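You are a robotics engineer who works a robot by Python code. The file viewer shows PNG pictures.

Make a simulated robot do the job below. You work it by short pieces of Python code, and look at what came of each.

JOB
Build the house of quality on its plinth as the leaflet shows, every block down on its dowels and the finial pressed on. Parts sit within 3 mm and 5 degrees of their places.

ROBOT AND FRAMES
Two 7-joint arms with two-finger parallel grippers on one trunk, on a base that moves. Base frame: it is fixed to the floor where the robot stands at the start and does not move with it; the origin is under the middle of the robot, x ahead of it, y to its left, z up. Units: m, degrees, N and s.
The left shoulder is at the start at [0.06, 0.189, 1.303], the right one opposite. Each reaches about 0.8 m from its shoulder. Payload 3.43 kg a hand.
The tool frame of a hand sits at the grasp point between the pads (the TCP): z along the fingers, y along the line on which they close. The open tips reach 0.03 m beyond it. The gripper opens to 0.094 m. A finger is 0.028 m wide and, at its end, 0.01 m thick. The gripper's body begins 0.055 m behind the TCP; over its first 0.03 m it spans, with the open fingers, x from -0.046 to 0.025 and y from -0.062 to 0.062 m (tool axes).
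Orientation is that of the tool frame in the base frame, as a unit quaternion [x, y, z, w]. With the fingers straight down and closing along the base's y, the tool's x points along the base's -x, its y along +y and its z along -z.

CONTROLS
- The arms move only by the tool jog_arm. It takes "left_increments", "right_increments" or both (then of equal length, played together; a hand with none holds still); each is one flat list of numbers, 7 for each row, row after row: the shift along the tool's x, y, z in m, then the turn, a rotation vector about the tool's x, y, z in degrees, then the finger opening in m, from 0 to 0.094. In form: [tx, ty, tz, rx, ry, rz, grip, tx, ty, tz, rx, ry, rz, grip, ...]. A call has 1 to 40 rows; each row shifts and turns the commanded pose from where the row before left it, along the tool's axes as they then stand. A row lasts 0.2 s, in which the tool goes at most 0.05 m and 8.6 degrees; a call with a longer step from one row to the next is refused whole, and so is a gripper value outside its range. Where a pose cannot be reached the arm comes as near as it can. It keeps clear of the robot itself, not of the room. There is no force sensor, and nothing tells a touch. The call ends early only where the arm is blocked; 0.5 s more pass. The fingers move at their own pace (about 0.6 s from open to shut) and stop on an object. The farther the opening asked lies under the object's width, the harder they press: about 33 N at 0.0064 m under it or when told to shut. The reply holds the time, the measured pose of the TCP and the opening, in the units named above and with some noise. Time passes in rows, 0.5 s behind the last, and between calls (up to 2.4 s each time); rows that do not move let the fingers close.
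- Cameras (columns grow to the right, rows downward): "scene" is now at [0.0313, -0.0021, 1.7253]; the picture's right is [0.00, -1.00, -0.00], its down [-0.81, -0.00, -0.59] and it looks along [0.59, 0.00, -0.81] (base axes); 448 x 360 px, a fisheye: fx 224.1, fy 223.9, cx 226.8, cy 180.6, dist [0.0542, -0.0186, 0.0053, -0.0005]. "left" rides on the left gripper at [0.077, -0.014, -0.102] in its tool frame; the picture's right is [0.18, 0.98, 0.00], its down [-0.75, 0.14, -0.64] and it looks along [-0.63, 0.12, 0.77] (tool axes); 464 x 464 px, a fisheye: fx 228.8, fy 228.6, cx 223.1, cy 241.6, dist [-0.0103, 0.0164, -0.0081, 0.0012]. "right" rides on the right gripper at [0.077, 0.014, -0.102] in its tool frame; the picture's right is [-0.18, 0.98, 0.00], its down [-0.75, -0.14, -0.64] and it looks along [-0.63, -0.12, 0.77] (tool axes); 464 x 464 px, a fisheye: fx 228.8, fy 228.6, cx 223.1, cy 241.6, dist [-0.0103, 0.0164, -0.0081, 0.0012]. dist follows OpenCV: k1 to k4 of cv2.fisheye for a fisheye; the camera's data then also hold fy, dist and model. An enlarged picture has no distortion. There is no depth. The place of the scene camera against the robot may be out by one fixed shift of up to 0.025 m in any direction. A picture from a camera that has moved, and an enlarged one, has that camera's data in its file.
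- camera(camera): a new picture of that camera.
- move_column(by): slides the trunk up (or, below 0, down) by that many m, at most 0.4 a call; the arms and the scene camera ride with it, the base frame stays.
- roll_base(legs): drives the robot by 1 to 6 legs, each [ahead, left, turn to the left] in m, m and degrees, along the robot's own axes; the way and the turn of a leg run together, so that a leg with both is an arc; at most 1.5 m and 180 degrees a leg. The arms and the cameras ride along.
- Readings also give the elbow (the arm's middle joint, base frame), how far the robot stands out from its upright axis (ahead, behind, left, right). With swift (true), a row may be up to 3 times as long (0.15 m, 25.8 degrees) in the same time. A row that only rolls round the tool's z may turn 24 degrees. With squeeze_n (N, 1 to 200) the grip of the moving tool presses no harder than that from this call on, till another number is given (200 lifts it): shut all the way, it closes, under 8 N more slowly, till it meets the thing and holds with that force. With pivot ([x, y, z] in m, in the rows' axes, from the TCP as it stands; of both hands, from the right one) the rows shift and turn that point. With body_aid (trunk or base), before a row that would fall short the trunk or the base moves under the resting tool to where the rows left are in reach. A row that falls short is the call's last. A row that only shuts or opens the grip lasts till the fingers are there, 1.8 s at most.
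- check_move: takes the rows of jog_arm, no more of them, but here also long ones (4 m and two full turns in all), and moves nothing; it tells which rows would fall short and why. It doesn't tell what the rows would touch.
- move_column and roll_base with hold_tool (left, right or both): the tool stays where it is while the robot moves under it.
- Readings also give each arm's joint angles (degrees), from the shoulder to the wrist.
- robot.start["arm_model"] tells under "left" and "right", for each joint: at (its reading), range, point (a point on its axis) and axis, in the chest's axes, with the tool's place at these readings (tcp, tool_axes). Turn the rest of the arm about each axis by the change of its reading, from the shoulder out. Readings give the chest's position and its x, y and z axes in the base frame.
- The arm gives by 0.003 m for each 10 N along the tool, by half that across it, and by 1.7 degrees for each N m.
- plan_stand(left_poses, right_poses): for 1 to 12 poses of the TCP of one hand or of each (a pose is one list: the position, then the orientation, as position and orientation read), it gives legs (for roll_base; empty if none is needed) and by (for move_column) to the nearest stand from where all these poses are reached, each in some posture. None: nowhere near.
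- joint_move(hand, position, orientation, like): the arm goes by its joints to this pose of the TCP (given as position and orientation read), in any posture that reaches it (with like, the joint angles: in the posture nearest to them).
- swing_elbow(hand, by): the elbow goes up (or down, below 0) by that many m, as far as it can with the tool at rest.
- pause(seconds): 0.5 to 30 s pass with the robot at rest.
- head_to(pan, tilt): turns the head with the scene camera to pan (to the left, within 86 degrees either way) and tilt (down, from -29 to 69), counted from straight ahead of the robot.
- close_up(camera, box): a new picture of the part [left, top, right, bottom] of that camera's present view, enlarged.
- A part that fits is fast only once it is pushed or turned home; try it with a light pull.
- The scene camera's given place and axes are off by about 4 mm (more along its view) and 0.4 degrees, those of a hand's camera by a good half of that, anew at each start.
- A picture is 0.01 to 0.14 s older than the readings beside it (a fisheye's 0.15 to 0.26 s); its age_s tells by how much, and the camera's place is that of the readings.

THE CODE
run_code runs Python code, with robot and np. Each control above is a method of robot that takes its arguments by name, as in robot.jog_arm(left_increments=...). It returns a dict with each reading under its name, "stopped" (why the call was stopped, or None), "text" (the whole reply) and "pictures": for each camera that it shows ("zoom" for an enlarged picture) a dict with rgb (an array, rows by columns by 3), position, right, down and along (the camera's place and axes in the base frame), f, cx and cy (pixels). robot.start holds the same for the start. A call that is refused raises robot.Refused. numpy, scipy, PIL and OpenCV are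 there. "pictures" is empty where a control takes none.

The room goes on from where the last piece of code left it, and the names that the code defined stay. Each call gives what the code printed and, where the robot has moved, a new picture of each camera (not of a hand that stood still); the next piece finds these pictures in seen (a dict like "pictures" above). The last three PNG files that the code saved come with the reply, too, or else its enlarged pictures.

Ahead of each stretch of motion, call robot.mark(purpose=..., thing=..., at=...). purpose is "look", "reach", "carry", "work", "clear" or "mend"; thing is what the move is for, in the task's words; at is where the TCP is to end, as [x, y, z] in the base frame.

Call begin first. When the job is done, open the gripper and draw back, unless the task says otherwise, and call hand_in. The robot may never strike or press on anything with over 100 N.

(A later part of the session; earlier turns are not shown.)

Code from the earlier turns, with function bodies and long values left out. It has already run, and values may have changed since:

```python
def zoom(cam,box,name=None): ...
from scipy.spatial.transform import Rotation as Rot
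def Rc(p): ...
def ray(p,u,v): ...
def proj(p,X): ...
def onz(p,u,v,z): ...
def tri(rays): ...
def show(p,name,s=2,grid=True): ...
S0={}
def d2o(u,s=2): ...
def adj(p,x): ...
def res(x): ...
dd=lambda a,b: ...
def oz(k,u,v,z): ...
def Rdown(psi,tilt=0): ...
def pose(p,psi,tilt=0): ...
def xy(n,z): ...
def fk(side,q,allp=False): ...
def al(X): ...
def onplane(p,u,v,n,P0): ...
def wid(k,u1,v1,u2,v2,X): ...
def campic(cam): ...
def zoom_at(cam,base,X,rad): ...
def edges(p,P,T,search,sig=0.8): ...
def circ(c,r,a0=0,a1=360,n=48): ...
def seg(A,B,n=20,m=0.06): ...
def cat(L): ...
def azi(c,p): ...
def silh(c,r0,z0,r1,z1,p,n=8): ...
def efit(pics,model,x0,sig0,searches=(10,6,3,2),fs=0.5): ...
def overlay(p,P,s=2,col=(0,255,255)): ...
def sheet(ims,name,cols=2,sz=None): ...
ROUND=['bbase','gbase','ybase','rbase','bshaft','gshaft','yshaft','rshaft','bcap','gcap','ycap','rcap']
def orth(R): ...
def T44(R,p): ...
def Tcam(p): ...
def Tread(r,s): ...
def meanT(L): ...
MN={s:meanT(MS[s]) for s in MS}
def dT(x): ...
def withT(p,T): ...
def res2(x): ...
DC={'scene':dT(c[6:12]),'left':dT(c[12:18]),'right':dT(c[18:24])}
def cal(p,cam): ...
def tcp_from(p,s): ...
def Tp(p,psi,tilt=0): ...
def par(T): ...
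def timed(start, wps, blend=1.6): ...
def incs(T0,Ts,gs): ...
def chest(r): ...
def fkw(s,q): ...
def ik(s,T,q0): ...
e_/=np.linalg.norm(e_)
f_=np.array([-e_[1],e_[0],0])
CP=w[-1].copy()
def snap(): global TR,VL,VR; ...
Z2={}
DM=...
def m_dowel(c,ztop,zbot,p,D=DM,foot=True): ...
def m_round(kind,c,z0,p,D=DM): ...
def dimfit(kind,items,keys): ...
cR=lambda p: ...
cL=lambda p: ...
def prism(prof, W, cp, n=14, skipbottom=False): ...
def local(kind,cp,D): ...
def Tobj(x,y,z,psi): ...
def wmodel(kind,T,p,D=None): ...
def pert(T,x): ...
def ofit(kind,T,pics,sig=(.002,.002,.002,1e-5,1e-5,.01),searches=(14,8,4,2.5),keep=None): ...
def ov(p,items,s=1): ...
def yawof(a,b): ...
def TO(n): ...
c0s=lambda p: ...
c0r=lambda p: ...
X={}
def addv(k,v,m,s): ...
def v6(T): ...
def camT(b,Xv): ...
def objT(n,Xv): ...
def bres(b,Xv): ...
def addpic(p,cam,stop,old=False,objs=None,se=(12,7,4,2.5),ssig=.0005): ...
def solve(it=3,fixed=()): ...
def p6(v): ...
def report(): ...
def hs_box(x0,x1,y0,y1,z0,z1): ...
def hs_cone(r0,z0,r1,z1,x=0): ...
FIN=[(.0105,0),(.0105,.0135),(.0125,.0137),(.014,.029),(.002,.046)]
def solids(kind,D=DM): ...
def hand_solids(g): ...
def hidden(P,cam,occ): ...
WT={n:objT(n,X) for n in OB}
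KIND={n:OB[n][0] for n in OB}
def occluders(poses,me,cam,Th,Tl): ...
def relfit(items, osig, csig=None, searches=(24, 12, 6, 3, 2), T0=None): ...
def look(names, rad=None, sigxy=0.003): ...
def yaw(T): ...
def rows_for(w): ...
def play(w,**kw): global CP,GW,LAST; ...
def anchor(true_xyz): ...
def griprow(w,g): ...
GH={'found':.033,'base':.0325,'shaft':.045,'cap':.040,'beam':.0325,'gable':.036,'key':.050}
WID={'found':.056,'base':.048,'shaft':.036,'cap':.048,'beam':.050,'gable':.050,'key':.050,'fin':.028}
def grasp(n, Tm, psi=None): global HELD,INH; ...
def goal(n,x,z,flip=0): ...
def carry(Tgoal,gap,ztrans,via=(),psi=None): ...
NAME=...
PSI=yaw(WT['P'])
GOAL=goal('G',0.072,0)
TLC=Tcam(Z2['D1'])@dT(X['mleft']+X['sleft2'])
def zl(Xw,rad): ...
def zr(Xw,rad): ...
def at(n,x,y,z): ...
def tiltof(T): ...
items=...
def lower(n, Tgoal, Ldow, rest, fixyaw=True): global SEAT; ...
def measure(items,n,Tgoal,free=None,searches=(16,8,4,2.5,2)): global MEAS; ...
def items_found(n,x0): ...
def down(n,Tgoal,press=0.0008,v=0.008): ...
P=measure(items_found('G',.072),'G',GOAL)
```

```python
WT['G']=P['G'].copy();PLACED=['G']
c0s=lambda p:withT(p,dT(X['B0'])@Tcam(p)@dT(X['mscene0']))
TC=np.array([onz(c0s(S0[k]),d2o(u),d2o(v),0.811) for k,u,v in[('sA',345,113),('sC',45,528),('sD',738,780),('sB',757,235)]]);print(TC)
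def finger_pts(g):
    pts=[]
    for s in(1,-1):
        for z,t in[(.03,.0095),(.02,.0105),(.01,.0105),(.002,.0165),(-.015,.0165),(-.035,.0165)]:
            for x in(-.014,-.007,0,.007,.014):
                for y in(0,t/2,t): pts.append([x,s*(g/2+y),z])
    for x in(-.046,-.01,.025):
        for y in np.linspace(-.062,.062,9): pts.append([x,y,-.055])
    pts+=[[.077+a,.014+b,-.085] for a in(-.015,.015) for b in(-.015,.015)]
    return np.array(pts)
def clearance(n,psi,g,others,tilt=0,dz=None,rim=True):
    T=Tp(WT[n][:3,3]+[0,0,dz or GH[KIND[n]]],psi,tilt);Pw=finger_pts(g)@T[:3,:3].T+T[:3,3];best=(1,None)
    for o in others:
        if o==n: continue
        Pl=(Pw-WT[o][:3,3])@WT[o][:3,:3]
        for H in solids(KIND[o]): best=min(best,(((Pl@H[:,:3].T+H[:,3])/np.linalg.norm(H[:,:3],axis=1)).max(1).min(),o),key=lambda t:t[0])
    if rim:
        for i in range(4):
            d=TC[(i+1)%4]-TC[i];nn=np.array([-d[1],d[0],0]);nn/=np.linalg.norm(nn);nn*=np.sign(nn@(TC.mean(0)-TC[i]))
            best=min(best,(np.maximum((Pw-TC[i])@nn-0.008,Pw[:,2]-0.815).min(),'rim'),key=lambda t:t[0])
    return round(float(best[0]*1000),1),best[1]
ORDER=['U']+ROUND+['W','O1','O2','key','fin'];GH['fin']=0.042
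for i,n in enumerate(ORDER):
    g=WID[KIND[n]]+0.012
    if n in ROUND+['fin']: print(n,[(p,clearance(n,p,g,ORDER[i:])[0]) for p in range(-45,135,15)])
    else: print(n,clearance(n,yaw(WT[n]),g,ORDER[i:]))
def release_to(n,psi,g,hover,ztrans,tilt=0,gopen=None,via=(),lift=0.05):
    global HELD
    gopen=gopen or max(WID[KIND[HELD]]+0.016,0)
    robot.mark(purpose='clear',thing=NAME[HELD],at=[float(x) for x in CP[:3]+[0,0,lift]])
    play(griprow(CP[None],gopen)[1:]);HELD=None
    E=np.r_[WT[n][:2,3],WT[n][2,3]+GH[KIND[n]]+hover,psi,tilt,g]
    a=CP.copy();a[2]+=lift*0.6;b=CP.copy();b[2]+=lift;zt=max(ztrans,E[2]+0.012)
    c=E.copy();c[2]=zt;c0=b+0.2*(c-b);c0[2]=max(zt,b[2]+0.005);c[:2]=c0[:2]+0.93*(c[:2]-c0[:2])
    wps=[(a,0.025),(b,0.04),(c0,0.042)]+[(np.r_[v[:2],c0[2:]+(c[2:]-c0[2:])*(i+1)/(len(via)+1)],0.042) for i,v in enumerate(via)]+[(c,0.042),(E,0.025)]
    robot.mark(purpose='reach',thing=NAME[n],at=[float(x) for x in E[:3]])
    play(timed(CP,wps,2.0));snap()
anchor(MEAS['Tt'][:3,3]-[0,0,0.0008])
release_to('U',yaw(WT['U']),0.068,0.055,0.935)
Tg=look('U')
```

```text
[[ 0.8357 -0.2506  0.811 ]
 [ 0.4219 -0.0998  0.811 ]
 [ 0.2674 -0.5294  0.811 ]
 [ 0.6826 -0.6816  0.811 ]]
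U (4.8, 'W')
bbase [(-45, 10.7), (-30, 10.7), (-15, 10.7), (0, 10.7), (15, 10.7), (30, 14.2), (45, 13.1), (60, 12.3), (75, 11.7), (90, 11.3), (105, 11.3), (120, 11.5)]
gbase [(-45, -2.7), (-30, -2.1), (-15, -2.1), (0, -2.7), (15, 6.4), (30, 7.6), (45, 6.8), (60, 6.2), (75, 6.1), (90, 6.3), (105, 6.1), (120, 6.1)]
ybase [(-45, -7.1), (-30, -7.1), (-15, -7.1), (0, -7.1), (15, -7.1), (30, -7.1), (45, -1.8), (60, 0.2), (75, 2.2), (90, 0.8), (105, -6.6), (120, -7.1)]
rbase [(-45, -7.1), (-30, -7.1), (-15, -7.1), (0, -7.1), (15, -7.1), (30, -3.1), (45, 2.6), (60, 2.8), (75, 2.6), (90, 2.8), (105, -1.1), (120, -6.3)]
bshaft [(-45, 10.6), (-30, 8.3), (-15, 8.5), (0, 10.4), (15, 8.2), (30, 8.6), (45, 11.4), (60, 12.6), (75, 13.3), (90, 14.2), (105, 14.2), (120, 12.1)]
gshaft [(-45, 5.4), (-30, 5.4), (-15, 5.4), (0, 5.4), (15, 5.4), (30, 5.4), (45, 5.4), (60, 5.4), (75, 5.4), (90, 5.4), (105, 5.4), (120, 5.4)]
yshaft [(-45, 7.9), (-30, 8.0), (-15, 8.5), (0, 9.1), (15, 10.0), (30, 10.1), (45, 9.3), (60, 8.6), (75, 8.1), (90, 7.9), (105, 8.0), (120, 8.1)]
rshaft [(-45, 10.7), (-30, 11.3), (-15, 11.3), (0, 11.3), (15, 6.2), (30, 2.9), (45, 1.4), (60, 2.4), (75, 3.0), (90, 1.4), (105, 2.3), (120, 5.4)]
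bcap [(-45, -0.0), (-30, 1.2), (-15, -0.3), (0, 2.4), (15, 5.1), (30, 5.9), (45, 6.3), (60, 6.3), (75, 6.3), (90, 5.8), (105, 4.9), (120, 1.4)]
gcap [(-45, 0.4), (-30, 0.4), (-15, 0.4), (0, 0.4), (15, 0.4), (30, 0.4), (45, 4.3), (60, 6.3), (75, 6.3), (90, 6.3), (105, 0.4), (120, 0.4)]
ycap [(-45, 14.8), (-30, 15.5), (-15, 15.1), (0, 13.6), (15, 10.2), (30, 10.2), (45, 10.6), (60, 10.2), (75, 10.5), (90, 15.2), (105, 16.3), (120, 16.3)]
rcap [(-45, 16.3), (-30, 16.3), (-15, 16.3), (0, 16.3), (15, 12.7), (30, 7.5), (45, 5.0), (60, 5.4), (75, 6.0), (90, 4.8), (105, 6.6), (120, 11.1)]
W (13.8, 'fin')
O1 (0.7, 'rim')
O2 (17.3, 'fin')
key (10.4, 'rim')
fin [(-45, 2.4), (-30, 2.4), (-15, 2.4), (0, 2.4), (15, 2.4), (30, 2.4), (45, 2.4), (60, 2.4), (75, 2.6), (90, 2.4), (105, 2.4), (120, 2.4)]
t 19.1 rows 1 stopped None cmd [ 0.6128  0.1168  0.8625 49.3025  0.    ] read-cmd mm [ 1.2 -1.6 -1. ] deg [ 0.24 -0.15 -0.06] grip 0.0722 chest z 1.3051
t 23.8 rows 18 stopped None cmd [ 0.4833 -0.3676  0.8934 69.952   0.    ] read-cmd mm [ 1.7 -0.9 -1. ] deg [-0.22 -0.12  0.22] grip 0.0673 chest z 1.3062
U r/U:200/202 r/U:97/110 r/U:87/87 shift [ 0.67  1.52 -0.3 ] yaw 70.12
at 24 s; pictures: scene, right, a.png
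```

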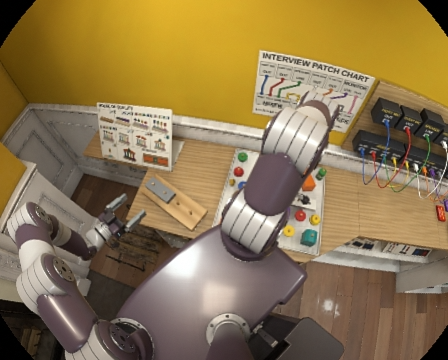

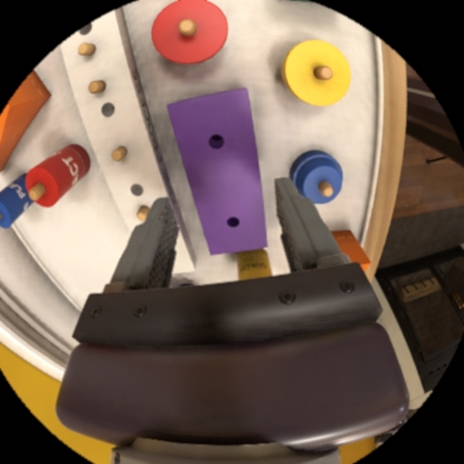

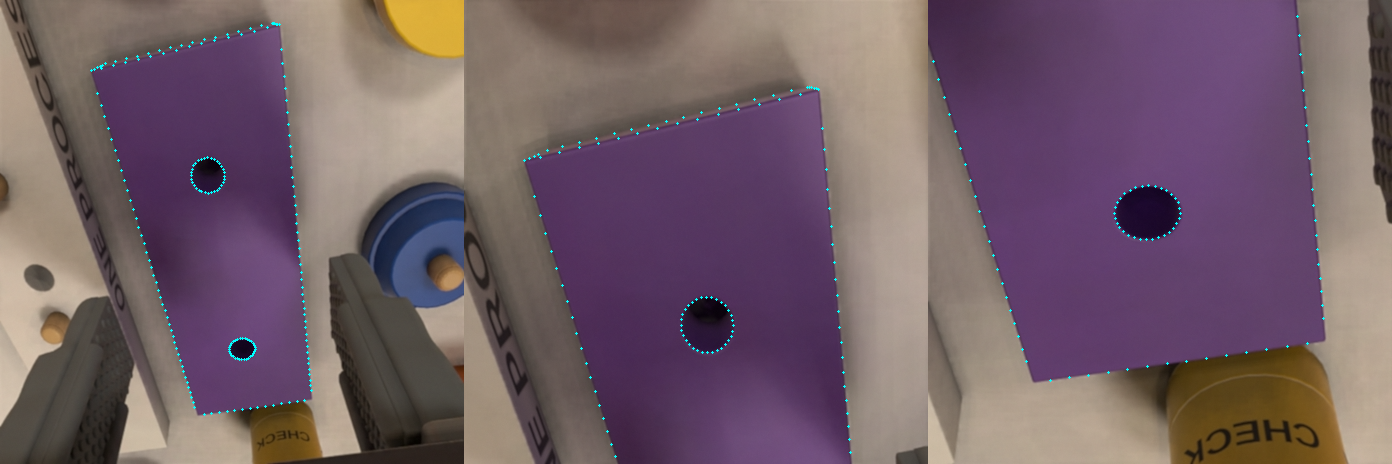

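```python
_SP={}
def surf(kind):
    if kind not in _SP:
        if kind=='fin': _SP[kind]=np.vstack([circ([0,0,z],r,0,360,16)[0] for r,z in FIN])
        else: _SP[kind]=np.unique(np.vstack([local(kind,np.array(c,float),DM)[0][::3] for c in([.3,.3,.3],[-.3,-.3,.3])]).round(4),axis=0)
    return _SP[kind]
def sdist(Pw,T,Hs):
    Pl=(Pw-T[:3,3])@T[:3,:3];return min(((Pl@H[:,:3].T+H[:,3])/np.linalg.norm(H[:,:3],axis=1)).max(1).min() for H in Hs)
def path_clear(w,skip=()):
    W=np.vstack([CP,w]);best={}
    for t in np.arange(0,len(W)-0.99,1/3):
        x=np.array([np.interp(t,np.arange(len(W)),W[:,j]) for j in range(6)]);T=Tp(x[:3],x[3],x[4])
        Pw=finger_pts(WID[KIND[HELD]] if HELD else x[5])@T[:3,:3].T+T[:3,3]
        if HELD: Th=T@INH;Pw=np.vstack([Pw,surf(KIND[HELD])@Th[:3,:3].T+Th[:3,3]])
        for o in WT:
            if o==HELD or o in skip or np.linalg.norm(WT[o][:2,3]-x[:2])>0.32: continue
            d=sdist(Pw,WT[o],solids(KIND[o]))
            if HELD: d=min(d,sdist(surf(KIND[o])@WT[o][:3,:3].T+WT[o][:3,3],Th,solids(KIND[HELD])))
            if d<best.get(o,(1,))[0]: best[o]=(d,t)
    s=sorted((round(float(d)*1000,1),o,round(float(t),1)) for o,(d,t) in best.items())[:4];print('clear',s);return s[0][0]
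def carry(Tgoal,gap,ztrans,via=(),psi=None,minc=3,dry=False):
    psi=PSI if psi is None else psi
    Rt=Rdown(psi,CP[4]).as_matrix();e=Tgoal[:3,3]+[0,0,gap]-Rt@INH[:3,3];g=CP[5];ti=CP[4]
    a=CP.copy();a[2]+=0.02;b=CP.copy();b[2]=max(CP[2]+0.05,min(ztrans-0.02,CP[2]+0.10))
    E=np.r_[e,psi,ti,g];c=E.copy();c[2]=max(ztrans,e[2]+0.018);c0=b+0.25*(c-b);c0[2]=c[2]
    if len(via): c0[:2]=b[:2]+0.4*(np.array(via[0][:2])-b[:2])
    wps=[(a,0.018),(b,0.035),(c0,0.042)]+[(np.r_[v[:2],c[2],c0[3]+(psi-c0[3])*(i+1)/(len(via)+1),ti,g],0.042) for i,v in enumerate(via)]+[(c,0.042),(E,0.016)]
    w=timed(CP,wps,2.0);assert path_clear(w)>minc
    ck=robot.check_move(right_increments=rows_for(w))['text'];assert ck.startswith('every row'),ck
    if dry: return w
    robot.mark(purpose='carry',thing=NAME[HELD],at=[float(x) for x in e])
    play(w);snap();WT[HELD]=TR@INH
def reach_path(n,psi,g,hover,ztrans,tilt,via,lift):
    E=np.r_[WT[n][:2,3],WT[n][2,3]+GH[KIND[n]]+hover,psi,tilt,g]
    a=CP.copy();a[2]+=lift*0.6;b=CP.copy();b[2]+=lift;zt=max(ztrans,E[2]+0.012)
    c=E.copy();c[2]=zt;c0=b+0.2*(c-b);c0[2]=max(zt,b[2]+0.005);c[:2]=c0[:2]+0.93*(c[:2]-c0[:2])
    if len(via): c0[:2]=b[:2]+0.4*(np.array(via[0][:2])-b[:2])
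    wps=[(a,0.025),(b,0.04),(c0,0.042)]+[(np.r_[v[:2],c0[2:]+(c[2:]-c0[2:])*(i+1)/(len(via)+1)],0.042) for i,v in enumerate(via)]+[(c,0.042),(E,0.025)]
    return timed(CP,wps,2.0),E
def release_to(n,psi,g,hover,ztrans,tilt=0,gopen=None,via=(),lift=0.05):
    global HELD
    was=HELD;g0=CP[5];gopen=gopen or WID[KIND[HELD]]+0.016
    HELD=None;CP[5]=gopen
    try:
        w,E=reach_path(n,psi,g,hover,ztrans,tilt,via,lift);assert path_clear(w)>2.0
        ck=robot.check_move(right_increments=rows_for(w))['text'];assert ck.startswith('every row'),ck
    finally: HELD=was;CP[5]=g0
    robot.mark(purpose='clear',thing=NAME[HELD],at=[float(x) for x in CP[:3]])
    play(griprow(CP[None],gopen)[1:]);HELD=None
    robot.mark(purpose='reach',thing=NAME[n],at=[float(x) for x in E[:3]])
    play(w);snap()
def take(n,Tm):
    robot.mark(purpose='reach',thing=NAME[n],at=[float(x) for x in WT[n][:3,3]+[0,0,GH[KIND[n]]]]);grasp(n,Tm)
take('U',Tg)
GOAL=goal('U',-0.072,0)
carry(GOAL,0.036+0.010,0.945)
def items_U():
    it=[(zl(at('P',-.072+s*.046,0,.035),.048),'left',['U','P','G']) for s in(1,-1)]+[(zl(at('P',.036,0,.025),.04),'left',['P','G'])]
    return it+[(zr(at('U',-.02,0,.024),.05),'right',['U']),(zr(at('U',.02,0,.024),.04),'right',['U','P'])]
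P=measure(items_U(),'U',GOAL,{'G':[.0004,.0004,.0001,.0005,.0005,.003]})
```

```text
t 25.6 rows 6 stopped None cmd [ 0.4833 -0.3676  0.8384 70.2676  0.    ] read-cmd mm [ 0.8 -0.1 -1.2] deg [-0.06  0.    0.  ] grip 0.0554 chest z 1.3062
clear [(7.3, 'fin', 2.0), (10.0, 'P', 17.0), (10.8, 'W', 0.0), (11.2, 'rcap', 2.3)]
t 29.8 rows 17 stopped None cmd [ 0.5195  0.0074  0.9083 49.5381  0.    ] read-cmd mm [-0.7 -0.9  1.3] deg [-0.1  -0.05 -0.1 ] grip 0.0554 chest z 1.3037
l/U:122/122 l/P:70/71 l/G:70/72 l/U:75/75 l/P:39/40 l/P:37/40 l/G:148/150 r/U:109/110 r/U:23/29
cam corr {'left': [-1.43, 0.91, 0.39, -0.01, -0.02, 0.02], 'right': [-0.19, 1.17, -0.31, -0.02, 0.01, -0.01]}
G moved [-0.05 -0.12 -0.02] dyaw 0.06 tilt [-0.05  0.25]
U minus goal (along,front,up) mm [ 0.06  0.77 46.65] dyaw -0.18 tilt [-0.16  0.21]
true tcp - cmd [-0.74  0.73  0.33] in hand [-0.01 -0.2  32.67] expected [ 0.  0. 33.]
at 30 s; pictures: scene, right, a.png
```

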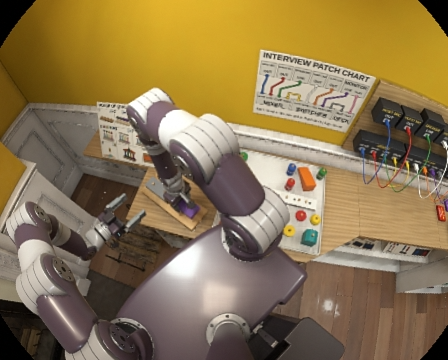

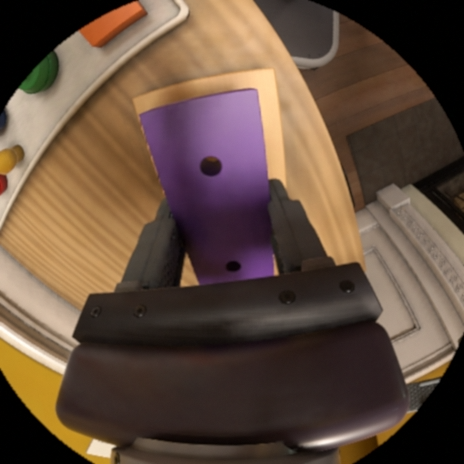

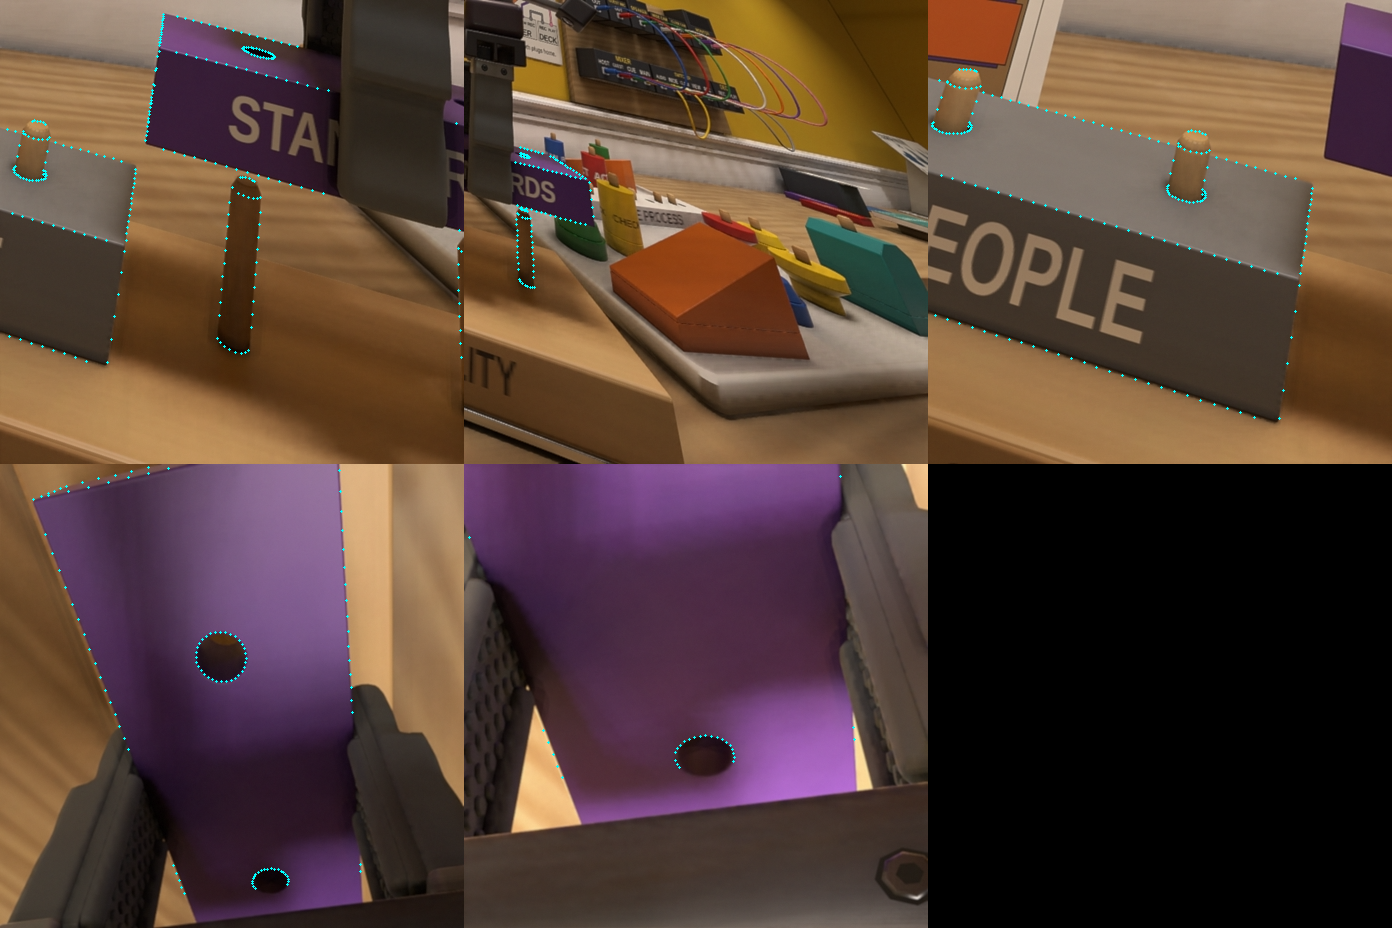

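```python
_sol=solids
def solids(kind,D=DM):
    if kind=='fin': return [hs_cone(*FIN[i],*FIN[i+1]) for i in range(len(FIN)-1) if FIN[i+1][1]-FIN[i][1]>0.002]
    return _sol(kind,D)
lower('U',GOAL,0.036,0.029)
P=measure(items_U(),'U',GOAL)
assert abs(P['U'][2,3]-GOAL[2,3]-0.029)<0.002 and np.abs(tiltof(P['U'])).max()<1.0
down('U',GOAL)
P=measure(items_U(),'U',GOAL)
```

```text
t 31.2 rows 5 stopped None cmd [ 0.5193  0.0076  0.891  49.7152  0.    ] read-cmd mm [ 0.9 -0.7 -1.1] deg [-0.07  0.06 -0.15] grip 0.0554 chest z 1.3037
l/U:118/121 l/P:41/42 l/G:70/72 l/U:68/74 l/P:19/19 l/P:38/40 l/G:147/150 r/U:100/105 r/U:27/30
cam corr {'left': [-1.05, 0.8, 0.13, 0.01, -0.02, 0.0], 'right': [1.01, 0.52, 0.5, -0.04, 0.02, -0.01]}
U minus goal (along,front,up) mm [-0.11 -0.21 29.38] dyaw -0.02 tilt [-0.1   0.27]
true tcp - cmd [ 0.07 -0.22  0.36] in hand [ 0.02 -0.19 32.66] expected [ 0.  0. 33.]
t 32.5 rows 5 stopped None cmd [ 0.5193  0.0076  0.8608 49.7152  0.    ] read-cmd mm [ 0.8 -0.8  1.2] deg [ 0.08 -0.05 -0.1 ] grip 0.0554 chest z 1.3037
l/U:105/110 l/P:34/38 l/G:70/72 l/U:64/65 l/P:8/11 l/P:38/40 l/G:146/151 r/U:88/96 r/U:27/27
cam corr {'left': [-1.11, 0.97, 0.17, -0.0, -0.03, 0.01], 'right': [0.71, 0.68, 1.87, -0.01, 0.01, -0.03]}
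U minus goal (along,front,up) mm [ 0.47 -0.61  2.46] dyaw 0.14 tilt [0.03 0.33]
true tcp - cmd [ 0.84 -0.01  3.65] in hand [ 0.02 -0.13 32.69] expected [ 0.  0. 33.]
at 32 s; pictures: scene, right, a.png
```

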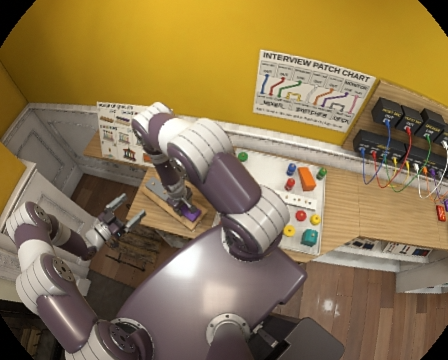

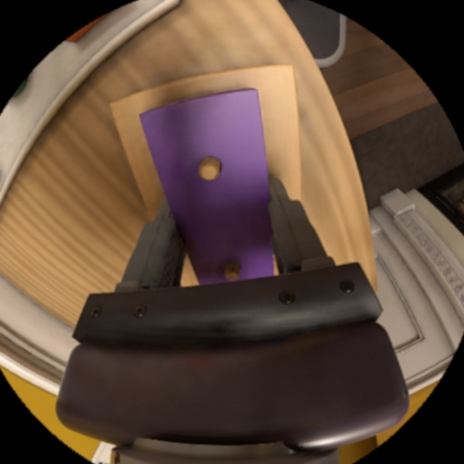

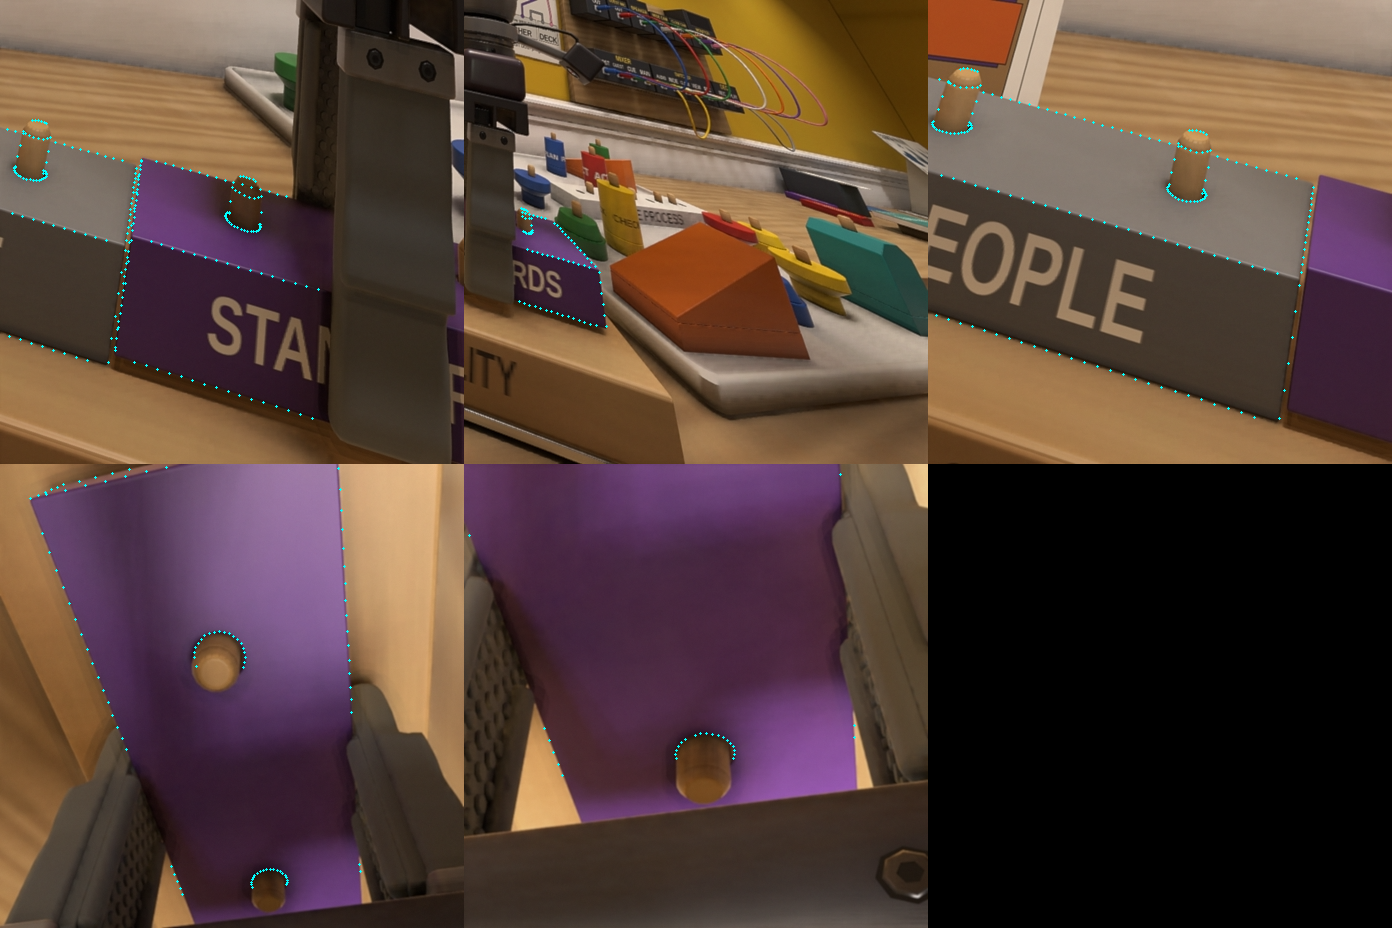

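```python
snap();WT['U']=P['U'];print(VR['age_s'],VL['age_s'])
P=measure(items_U(),'U',GOAL)
```

```text
0.202 0.195
l/U:105/110 l/P:35/38 l/G:70/72 l/U:64/65 l/P:8/12 l/P:38/40 l/G:145/151 r/U:87/93 r/U:28/29
cam corr {'left': [-1.12, 0.97, 0.16, -0.0, -0.03, 0.01], 'right': [0.7, 0.67, 1.89, -0.01, 0.0, -0.03]}
U minus goal (along,front,up) mm [ 0.47 -0.6   2.47] dyaw 0.14 tilt [0.04 0.34]
true tcp - cmd [ 0.85 -0.01  3.68] in hand [ 0.03 -0.12 32.71] expected [ 0.  0. 33.]
at 32 s; pictures: a.png
```

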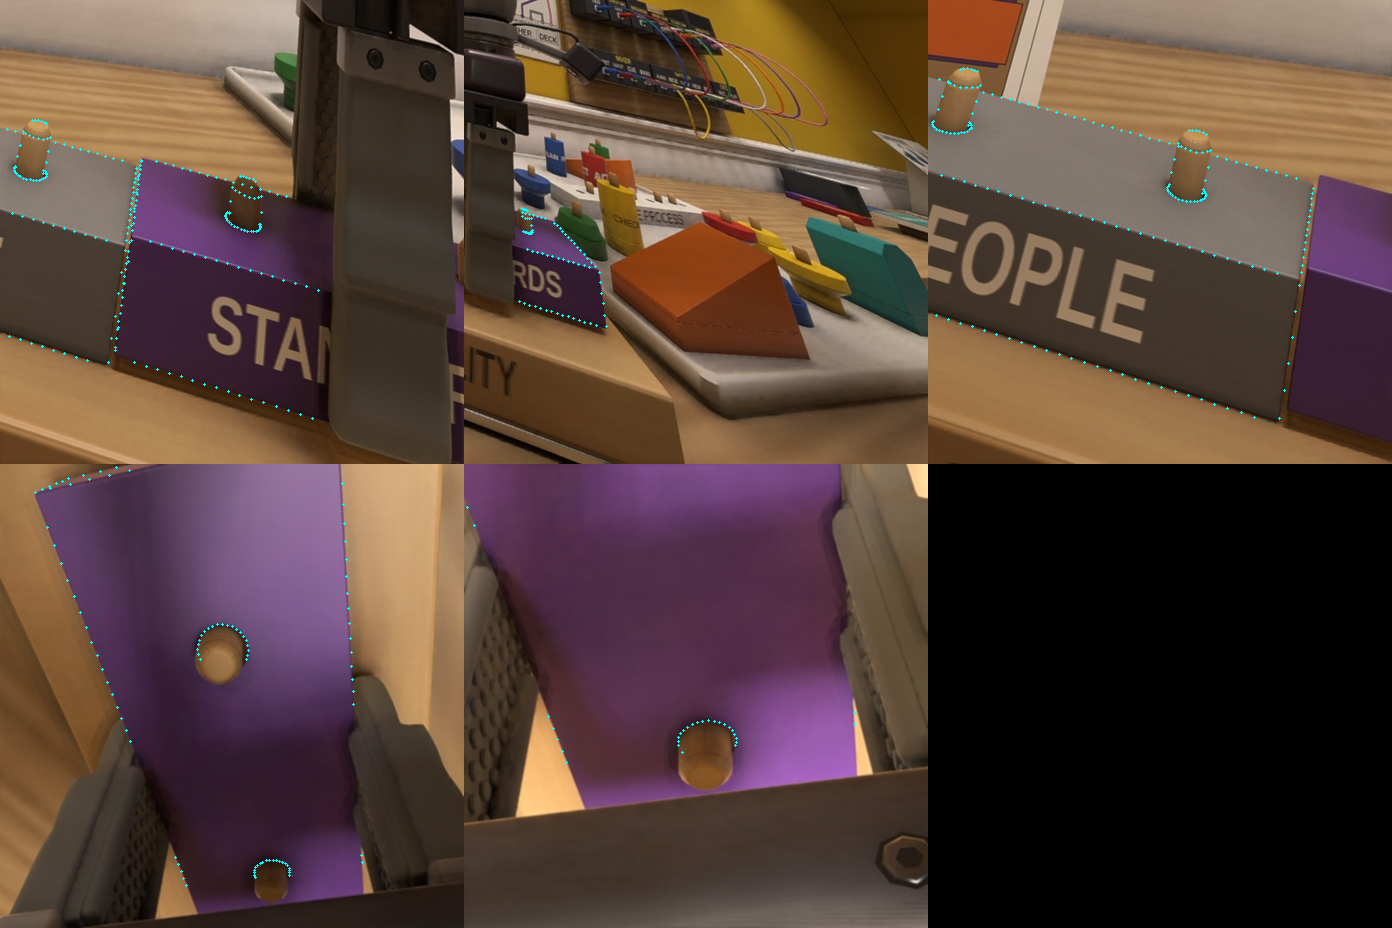

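```python
r=robot.pause(seconds=0.5);print(r['time_s'],(np.array(r['right_position'])-CP[:3])*1000)
snap();P=measure(items_U(),'U',GOAL)
```

```text
33.0 [ 0.7743 -0.7777  1.1618]
l/U:102/105 l/P:40/40 l/G:71/72 l/U:62/63 l/P:8/11 l/P:37/39 l/G:146/150 r/U:88/93 r/U:28/28 r/P:3/3
cam corr {'left': [-1.54, 1.04, 0.39, -0.0, -0.02, 0.01], 'right': [-0.09, 1.11, -0.47, 0.0, 0.01, -0.03]}
U minus goal (along,front,up) mm [0.39 0.35 0.1 ] dyaw 0.14 tilt [-0.02  0.26]
true tcp - cmd [0.06 0.51 1.31] in hand [ 0.01 -0.11 32.71] expected [ 0.  0. 33.]
at 33 s; pictures: scene, a.png
```

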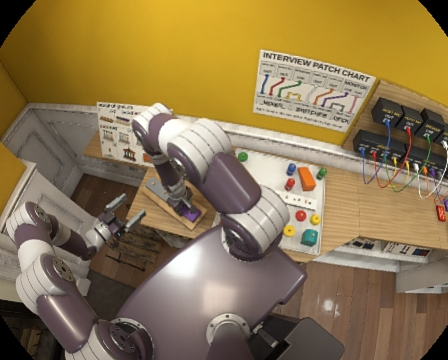

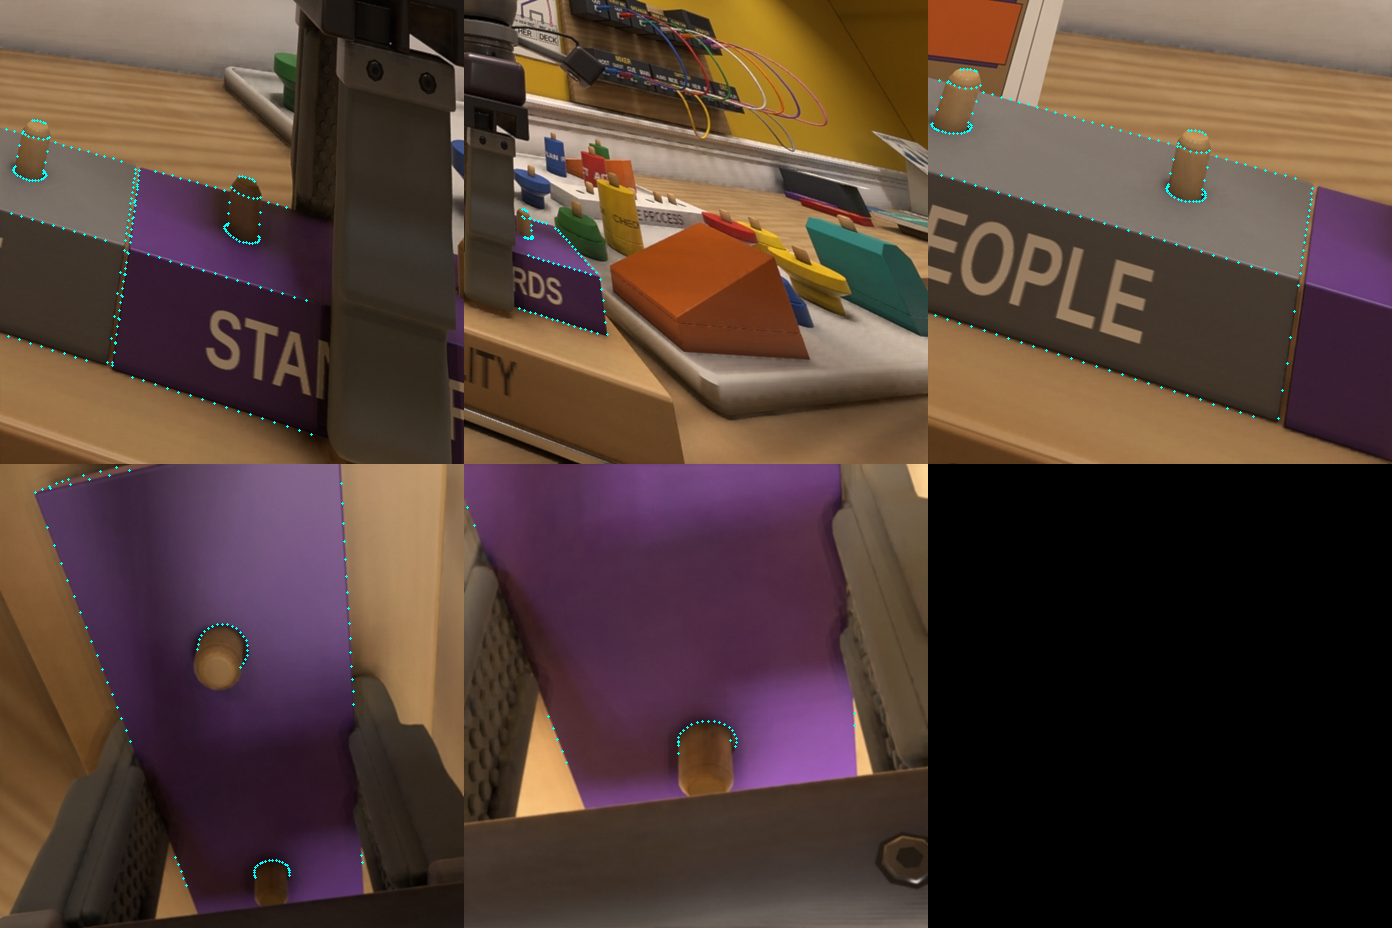

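```python
_timed=timed
def still(w): return np.vstack([w,w[-1]])
def carry(Tgoal,gap,ztrans,via=(),psi=None,minc=3,dry=False):
    psi=PSI if psi is None else psi
    Rt=Rdown(psi,CP[4]).as_matrix();e=Tgoal[:3,3]+[0,0,gap]-Rt@INH[:3,3];g=CP[5];ti=CP[4]
    a=CP.copy();a[2]+=0.02;b=CP.copy();b[2]=max(CP[2]+0.05,min(ztrans-0.02,CP[2]+0.10))
    E=np.r_[e,psi,ti,g];c=E.copy();c[2]=max(ztrans,e[2]+0.018);c0=b+0.25*(c-b);c0[2]=c[2]
    if len(via): c0[:2]=b[:2]+0.4*(np.array(via[0][:2])-b[:2])
    wps=[(a,0.018),(b,0.035),(c0,0.042)]+[(np.r_[v[:2],c[2],c0[3]+(psi-c0[3])*(i+1)/(len(via)+1),ti,g],0.042) for i,v in enumerate(via)]+[(c,0.042),(E,0.016)]
    w=still(timed(CP,wps,2.0));assert path_clear(w)>minc
    ck=robot.check_move(right_increments=rows_for(w))['text'];assert ck.startswith('every row'),ck
    if dry: return w
    robot.mark(purpose='carry',thing=NAME[HELD],at=[float(x) for x in e])
    play(w);snap();WT[HELD]=TR@INH
_rp=reach_path
def reach_path(*a):
    w,E=_rp(*a);return still(w),E
def lower(n,Tgoal,Ldow,rest,fixyaw=True,v=0.005):
    global SEAT
    T=MEAS['P'][n];d=Tgoal[:3,3]-T[:3,3];anchor(MEAS['Tt'][:3,3])
    dy=0 if (n in ROUND+['fin'] or not fixyaw) else (yaw(Tgoal)-yaw(T)+180)%360-180
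    off=T[:3,3]-CP[:3];d=d+off-Rot.from_euler('z',dy,degrees=True).apply(off)
    SEAT=CP.copy();SEAT[:3]+=d;SEAT[3]+=dy
    a=SEAT.copy();a[2]=min(a[2]+Ldow+0.004,CP[2]-0.001);b=SEAT.copy();b[2]+=rest
    robot.mark(purpose='carry',thing=NAME[n],at=[float(x) for x in SEAT[:3]])
    play(still(timed(CP,[(a,0.005),(b,v)],1.0)));snap()
    WT[n]=T44(Rot.from_euler('z',dy,degrees=True).as_matrix()@T[:3,:3],Tgoal[:3,3]+[0,0,max(rest,0)])
def down(n,Tgoal,press=0.0008,v=0.008):
    T=MEAS['P'][n];e=CP.copy();e[2]-=T[2,3]-Tgoal[2,3]+press
    play(still(timed(CP,[(e,v)],1.2)));snap();WT[n]=T.copy();WT[n][2,3]=Tgoal[2,3]
def settle(n,press=0.0008):
    WT[n]=Tobj(*MEAS['P'][n][:3,3],yaw(MEAS['P'][n]));PLACED.append(n);anchor(MEAS['Tt'][:3,3]-[0,0,press])
settle('U')
release_to('bbase',PSI,0.062,0.05,0.93)
Tg=look('bbase')
```

```text
clear [(7.9, 'U', 0.0), (21.1, 'P', 3.3), (21.8, 'O1', 11.3), (25.0, 'bbase', 13.0)]
t 34.3 rows 1 stopped None cmd [ 0.5194  0.0081  0.8614 49.7152  0.    ] read-cmd mm [ 2.1 -1.7  0.1] deg [-0.02 -0.15 -0.06] grip 0.0722 chest z 1.3037
t 38.1 rows 15 stopped None cmd [ 0.4123 -0.3289  0.8879 49.5381  0.    ] read-cmd mm [ 1.4 -1.9 -1.3] deg [0.26 0.15 0.06] grip 0.0623 chest z 1.3034
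bbase r/bbase:124/139 shift [-0.88  0.56 -0.82] yaw -0.0
at 38 s; pictures: scene, right, a.png
```

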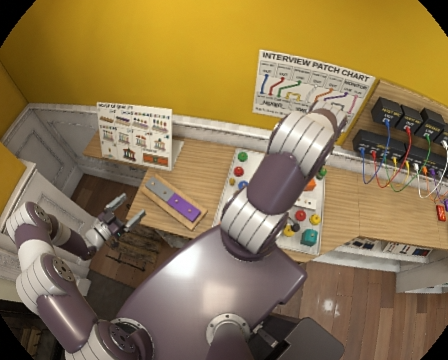

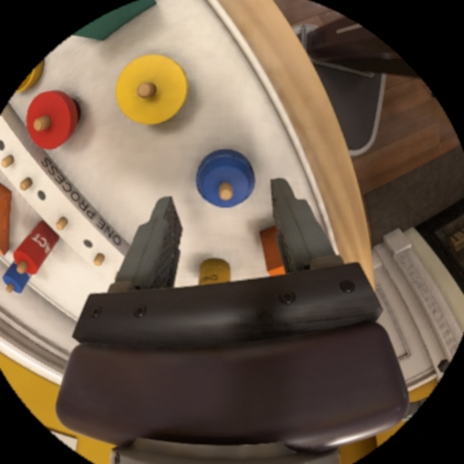

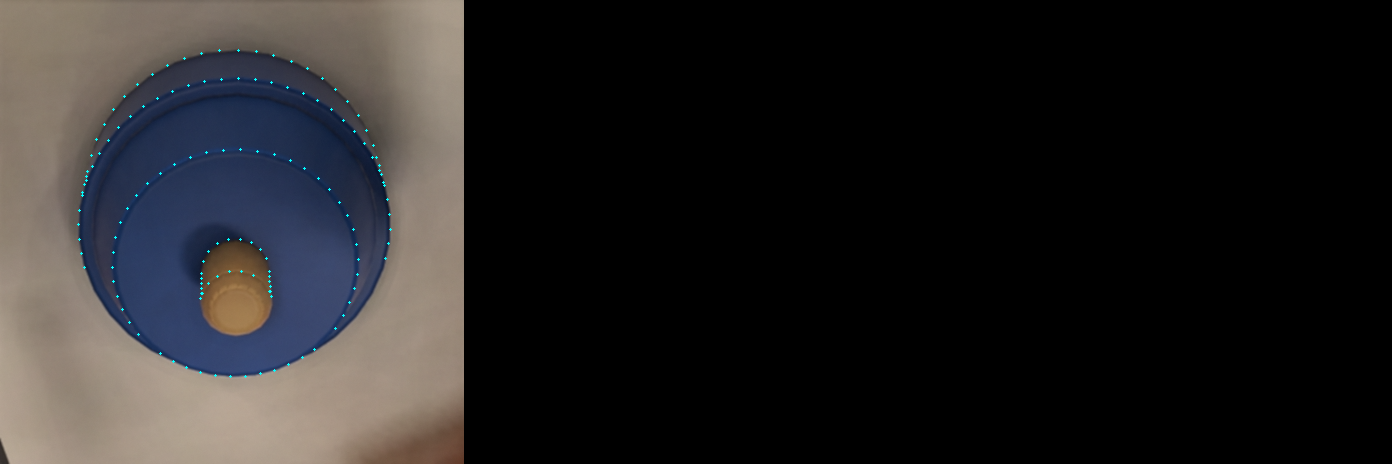

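```python
COLX={'b':.108,'g':.036,'y':-.036,'r':-.108}
def goal_round(n):
    c=n[0];k=KIND[n]
    if k=='base': return goal(n,COLX[c],0.0239)
    below=c+('base' if k=='shaft' else 'shaft')
    return Tobj(*(WT[below][:3,3]+[0,0,DM['bH'] if k=='shaft' else DM['sH']]),PSI)
def items_round(n,Tgoal):
    st=[o for o in PLACED if o!=n]+['P'];c=Tgoal[:3,3];h={'base':.024,'shaft':.056,'cap':.03}[KIND[n]];cz=WT[n][:3,3]
    near=lambda Xw,r:[o for o in st if o in('P','G','U','W') or np.linalg.norm(WT[o][:2,3]-Xw[:2])<r]
    it=[(zl((c+cz+[0,0,h])/2,0.042 if h<.05 else .05),'left',[n]+near(c,.08))]
    o=c+(-1 if n[0] in 'bg' else 1)*0.09*e_-[0,0,.02];it.append((zl(o,.05),'left',near(o,.08)))
    it.append((zr(cz+[0,0,h*.6],0.036),'right',[n]+near(c,.01)))
    if n[0]!='r': o=c-0.062*e_;it.append((zr(o,0.034),'right',near(o,.03)))
    else: o=c-0.02*e_;o[2]=WT['P'][2,3]+.024;it.append((zr(o,0.042),'right',['U']+near(c,.01)[2:]))
    return [(p,cm,list(dict.fromkeys(ns))) for p,cm,ns in it]
take('bbase',Tg)
GOAL=goal_round('bbase')
carry(GOAL,0.012+0.010,0.935)
P=measure(items_round('bbase',GOAL),'bbase',GOAL)
```

```text
t 39.7 rows 5 stopped None cmd [ 0.4123 -0.3289  0.8379 49.5381  0.    ] read-cmd mm [ 2.3  0.7 -0.4] deg [0.26 0.04 0.36] grip 0.0468 chest z 1.3034
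clear [(9.9, 'P', 19.0), (16.8, 'O1', 4.3), (20.4, 'ycap', 1.7), (21.8, 'G', 19.0)]
t 44.4 rows 20 stopped None cmd [ 0.6363  0.1444  0.9077 49.5381  0.    ] read-cmd mm [-0.1  0.8 -0.7] deg [ 0.11  0.21 -0.1 ] grip 0.0468 chest z 1.3074
l/bbase:37/45 l/G:91/101 l/P:13/15 l/G:165/172 l/U:107/109 l/P:49/54 r/bbase:102/130 r/G:12/13 r/G:62/68 r/P:10/20
cam corr {'left': [-1.99, 1.42, 0.61, -0.0, -0.02, 0.03], 'right': [-0.9, 0.65, -0.17, -0.01, -0.0, 0.01]}
bbase minus goal (along,front,up) mm [ 0.63  2.03 21.76] dyaw -49.72 tilt [ 0.9 -0.2]
true tcp - cmd [-0.81  2.48  0.31] in hand [ 0.87 -0.15 33.04] expected [-0.   0.  32.5]
at 44 s; pictures: scene, right, a.png
```

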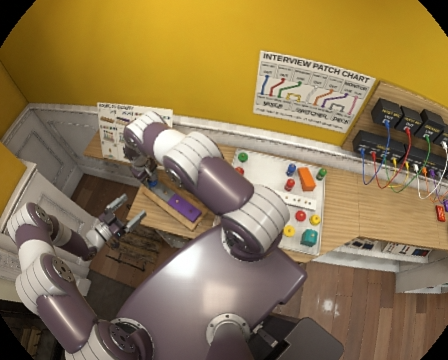

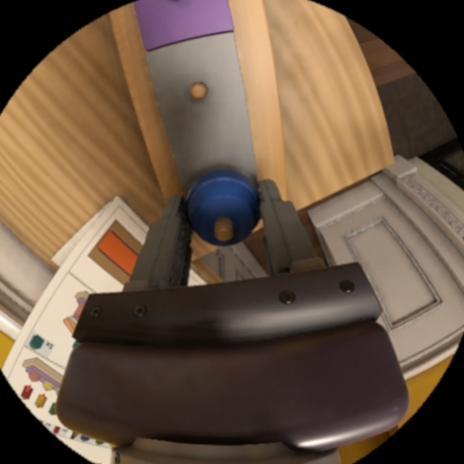

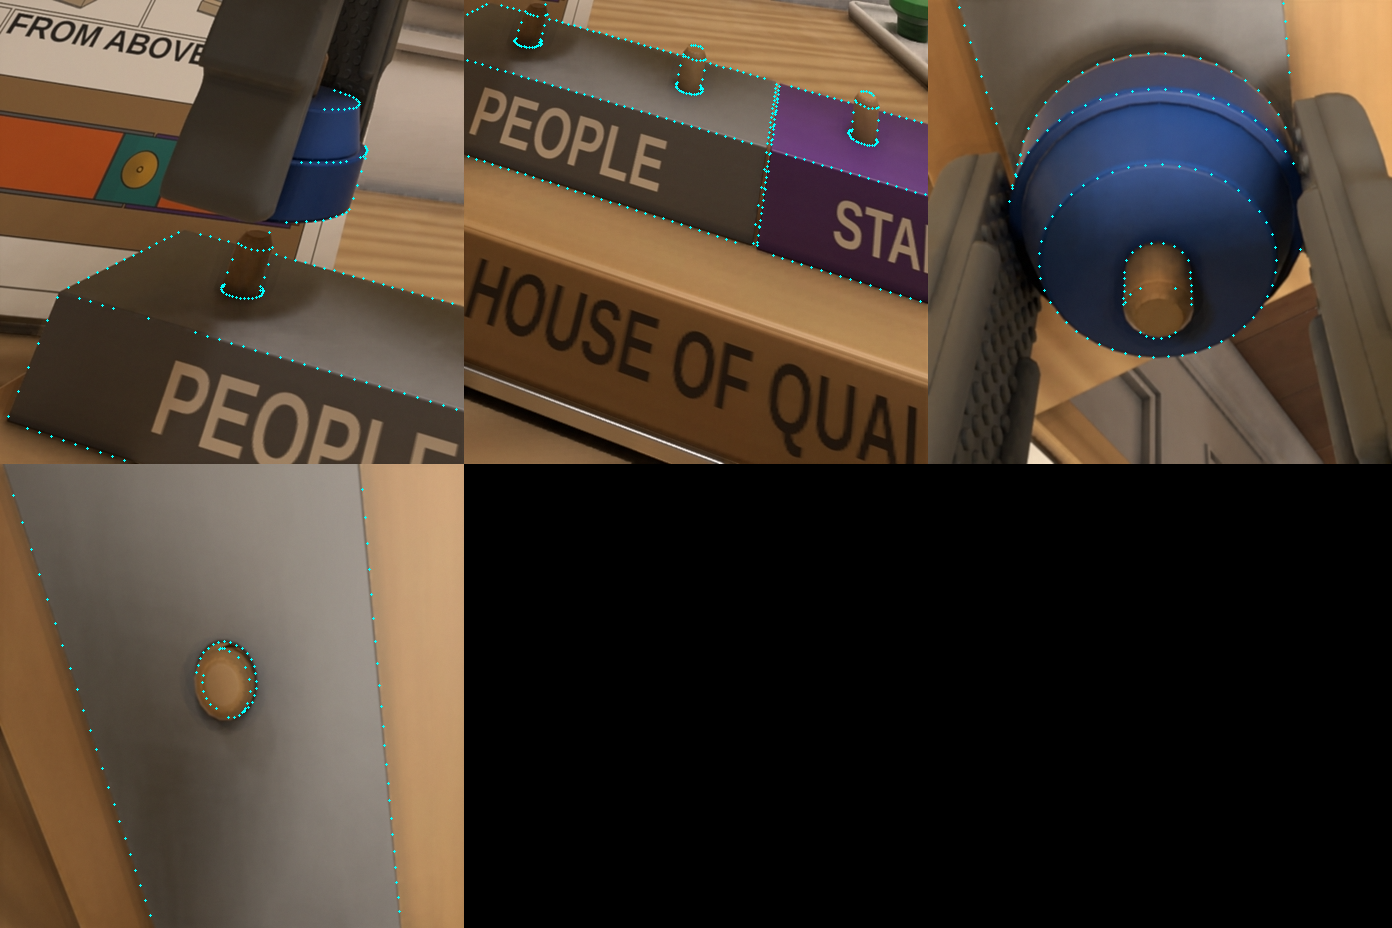

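```python
lower('bbase',GOAL,0.012,-0.0008)
P=measure(items_round('bbase',GOAL),'bbase',GOAL)
```

```text
t 45.9 rows 7 stopped None cmd [ 0.6367  0.145   0.8855 49.5381  0.    ] read-cmd mm [ 0.4 -0.8  0.4] deg [0.11 0.26 0.01] grip 0.0468 chest z 1.3062
l/bbase:37/39 l/G:64/65 l/G:123/125 l/U:108/108 l/P:38/40 r/bbase:100/122 r/G:12/18 r/G:61/69 r/P:11/16
cam corr {'left': [-2.04, 2.02, 0.71, -0.0, 0.01, 0.04], 'right': [0.23, 1.25, 0.76, 0.02, -0.02, -0.01]}
bbase minus goal (along,front,up) mm [-0.16 -0.18  1.09] dyaw -49.72 tilt [ 0.88 -0.07]
true tcp - cmd [-0.17 -0.43  2.16] in hand [ 0.63 -0.21 33.31] expected [-0.   0.  32.5]
at 46 s; pictures: scene, right, a.png
```

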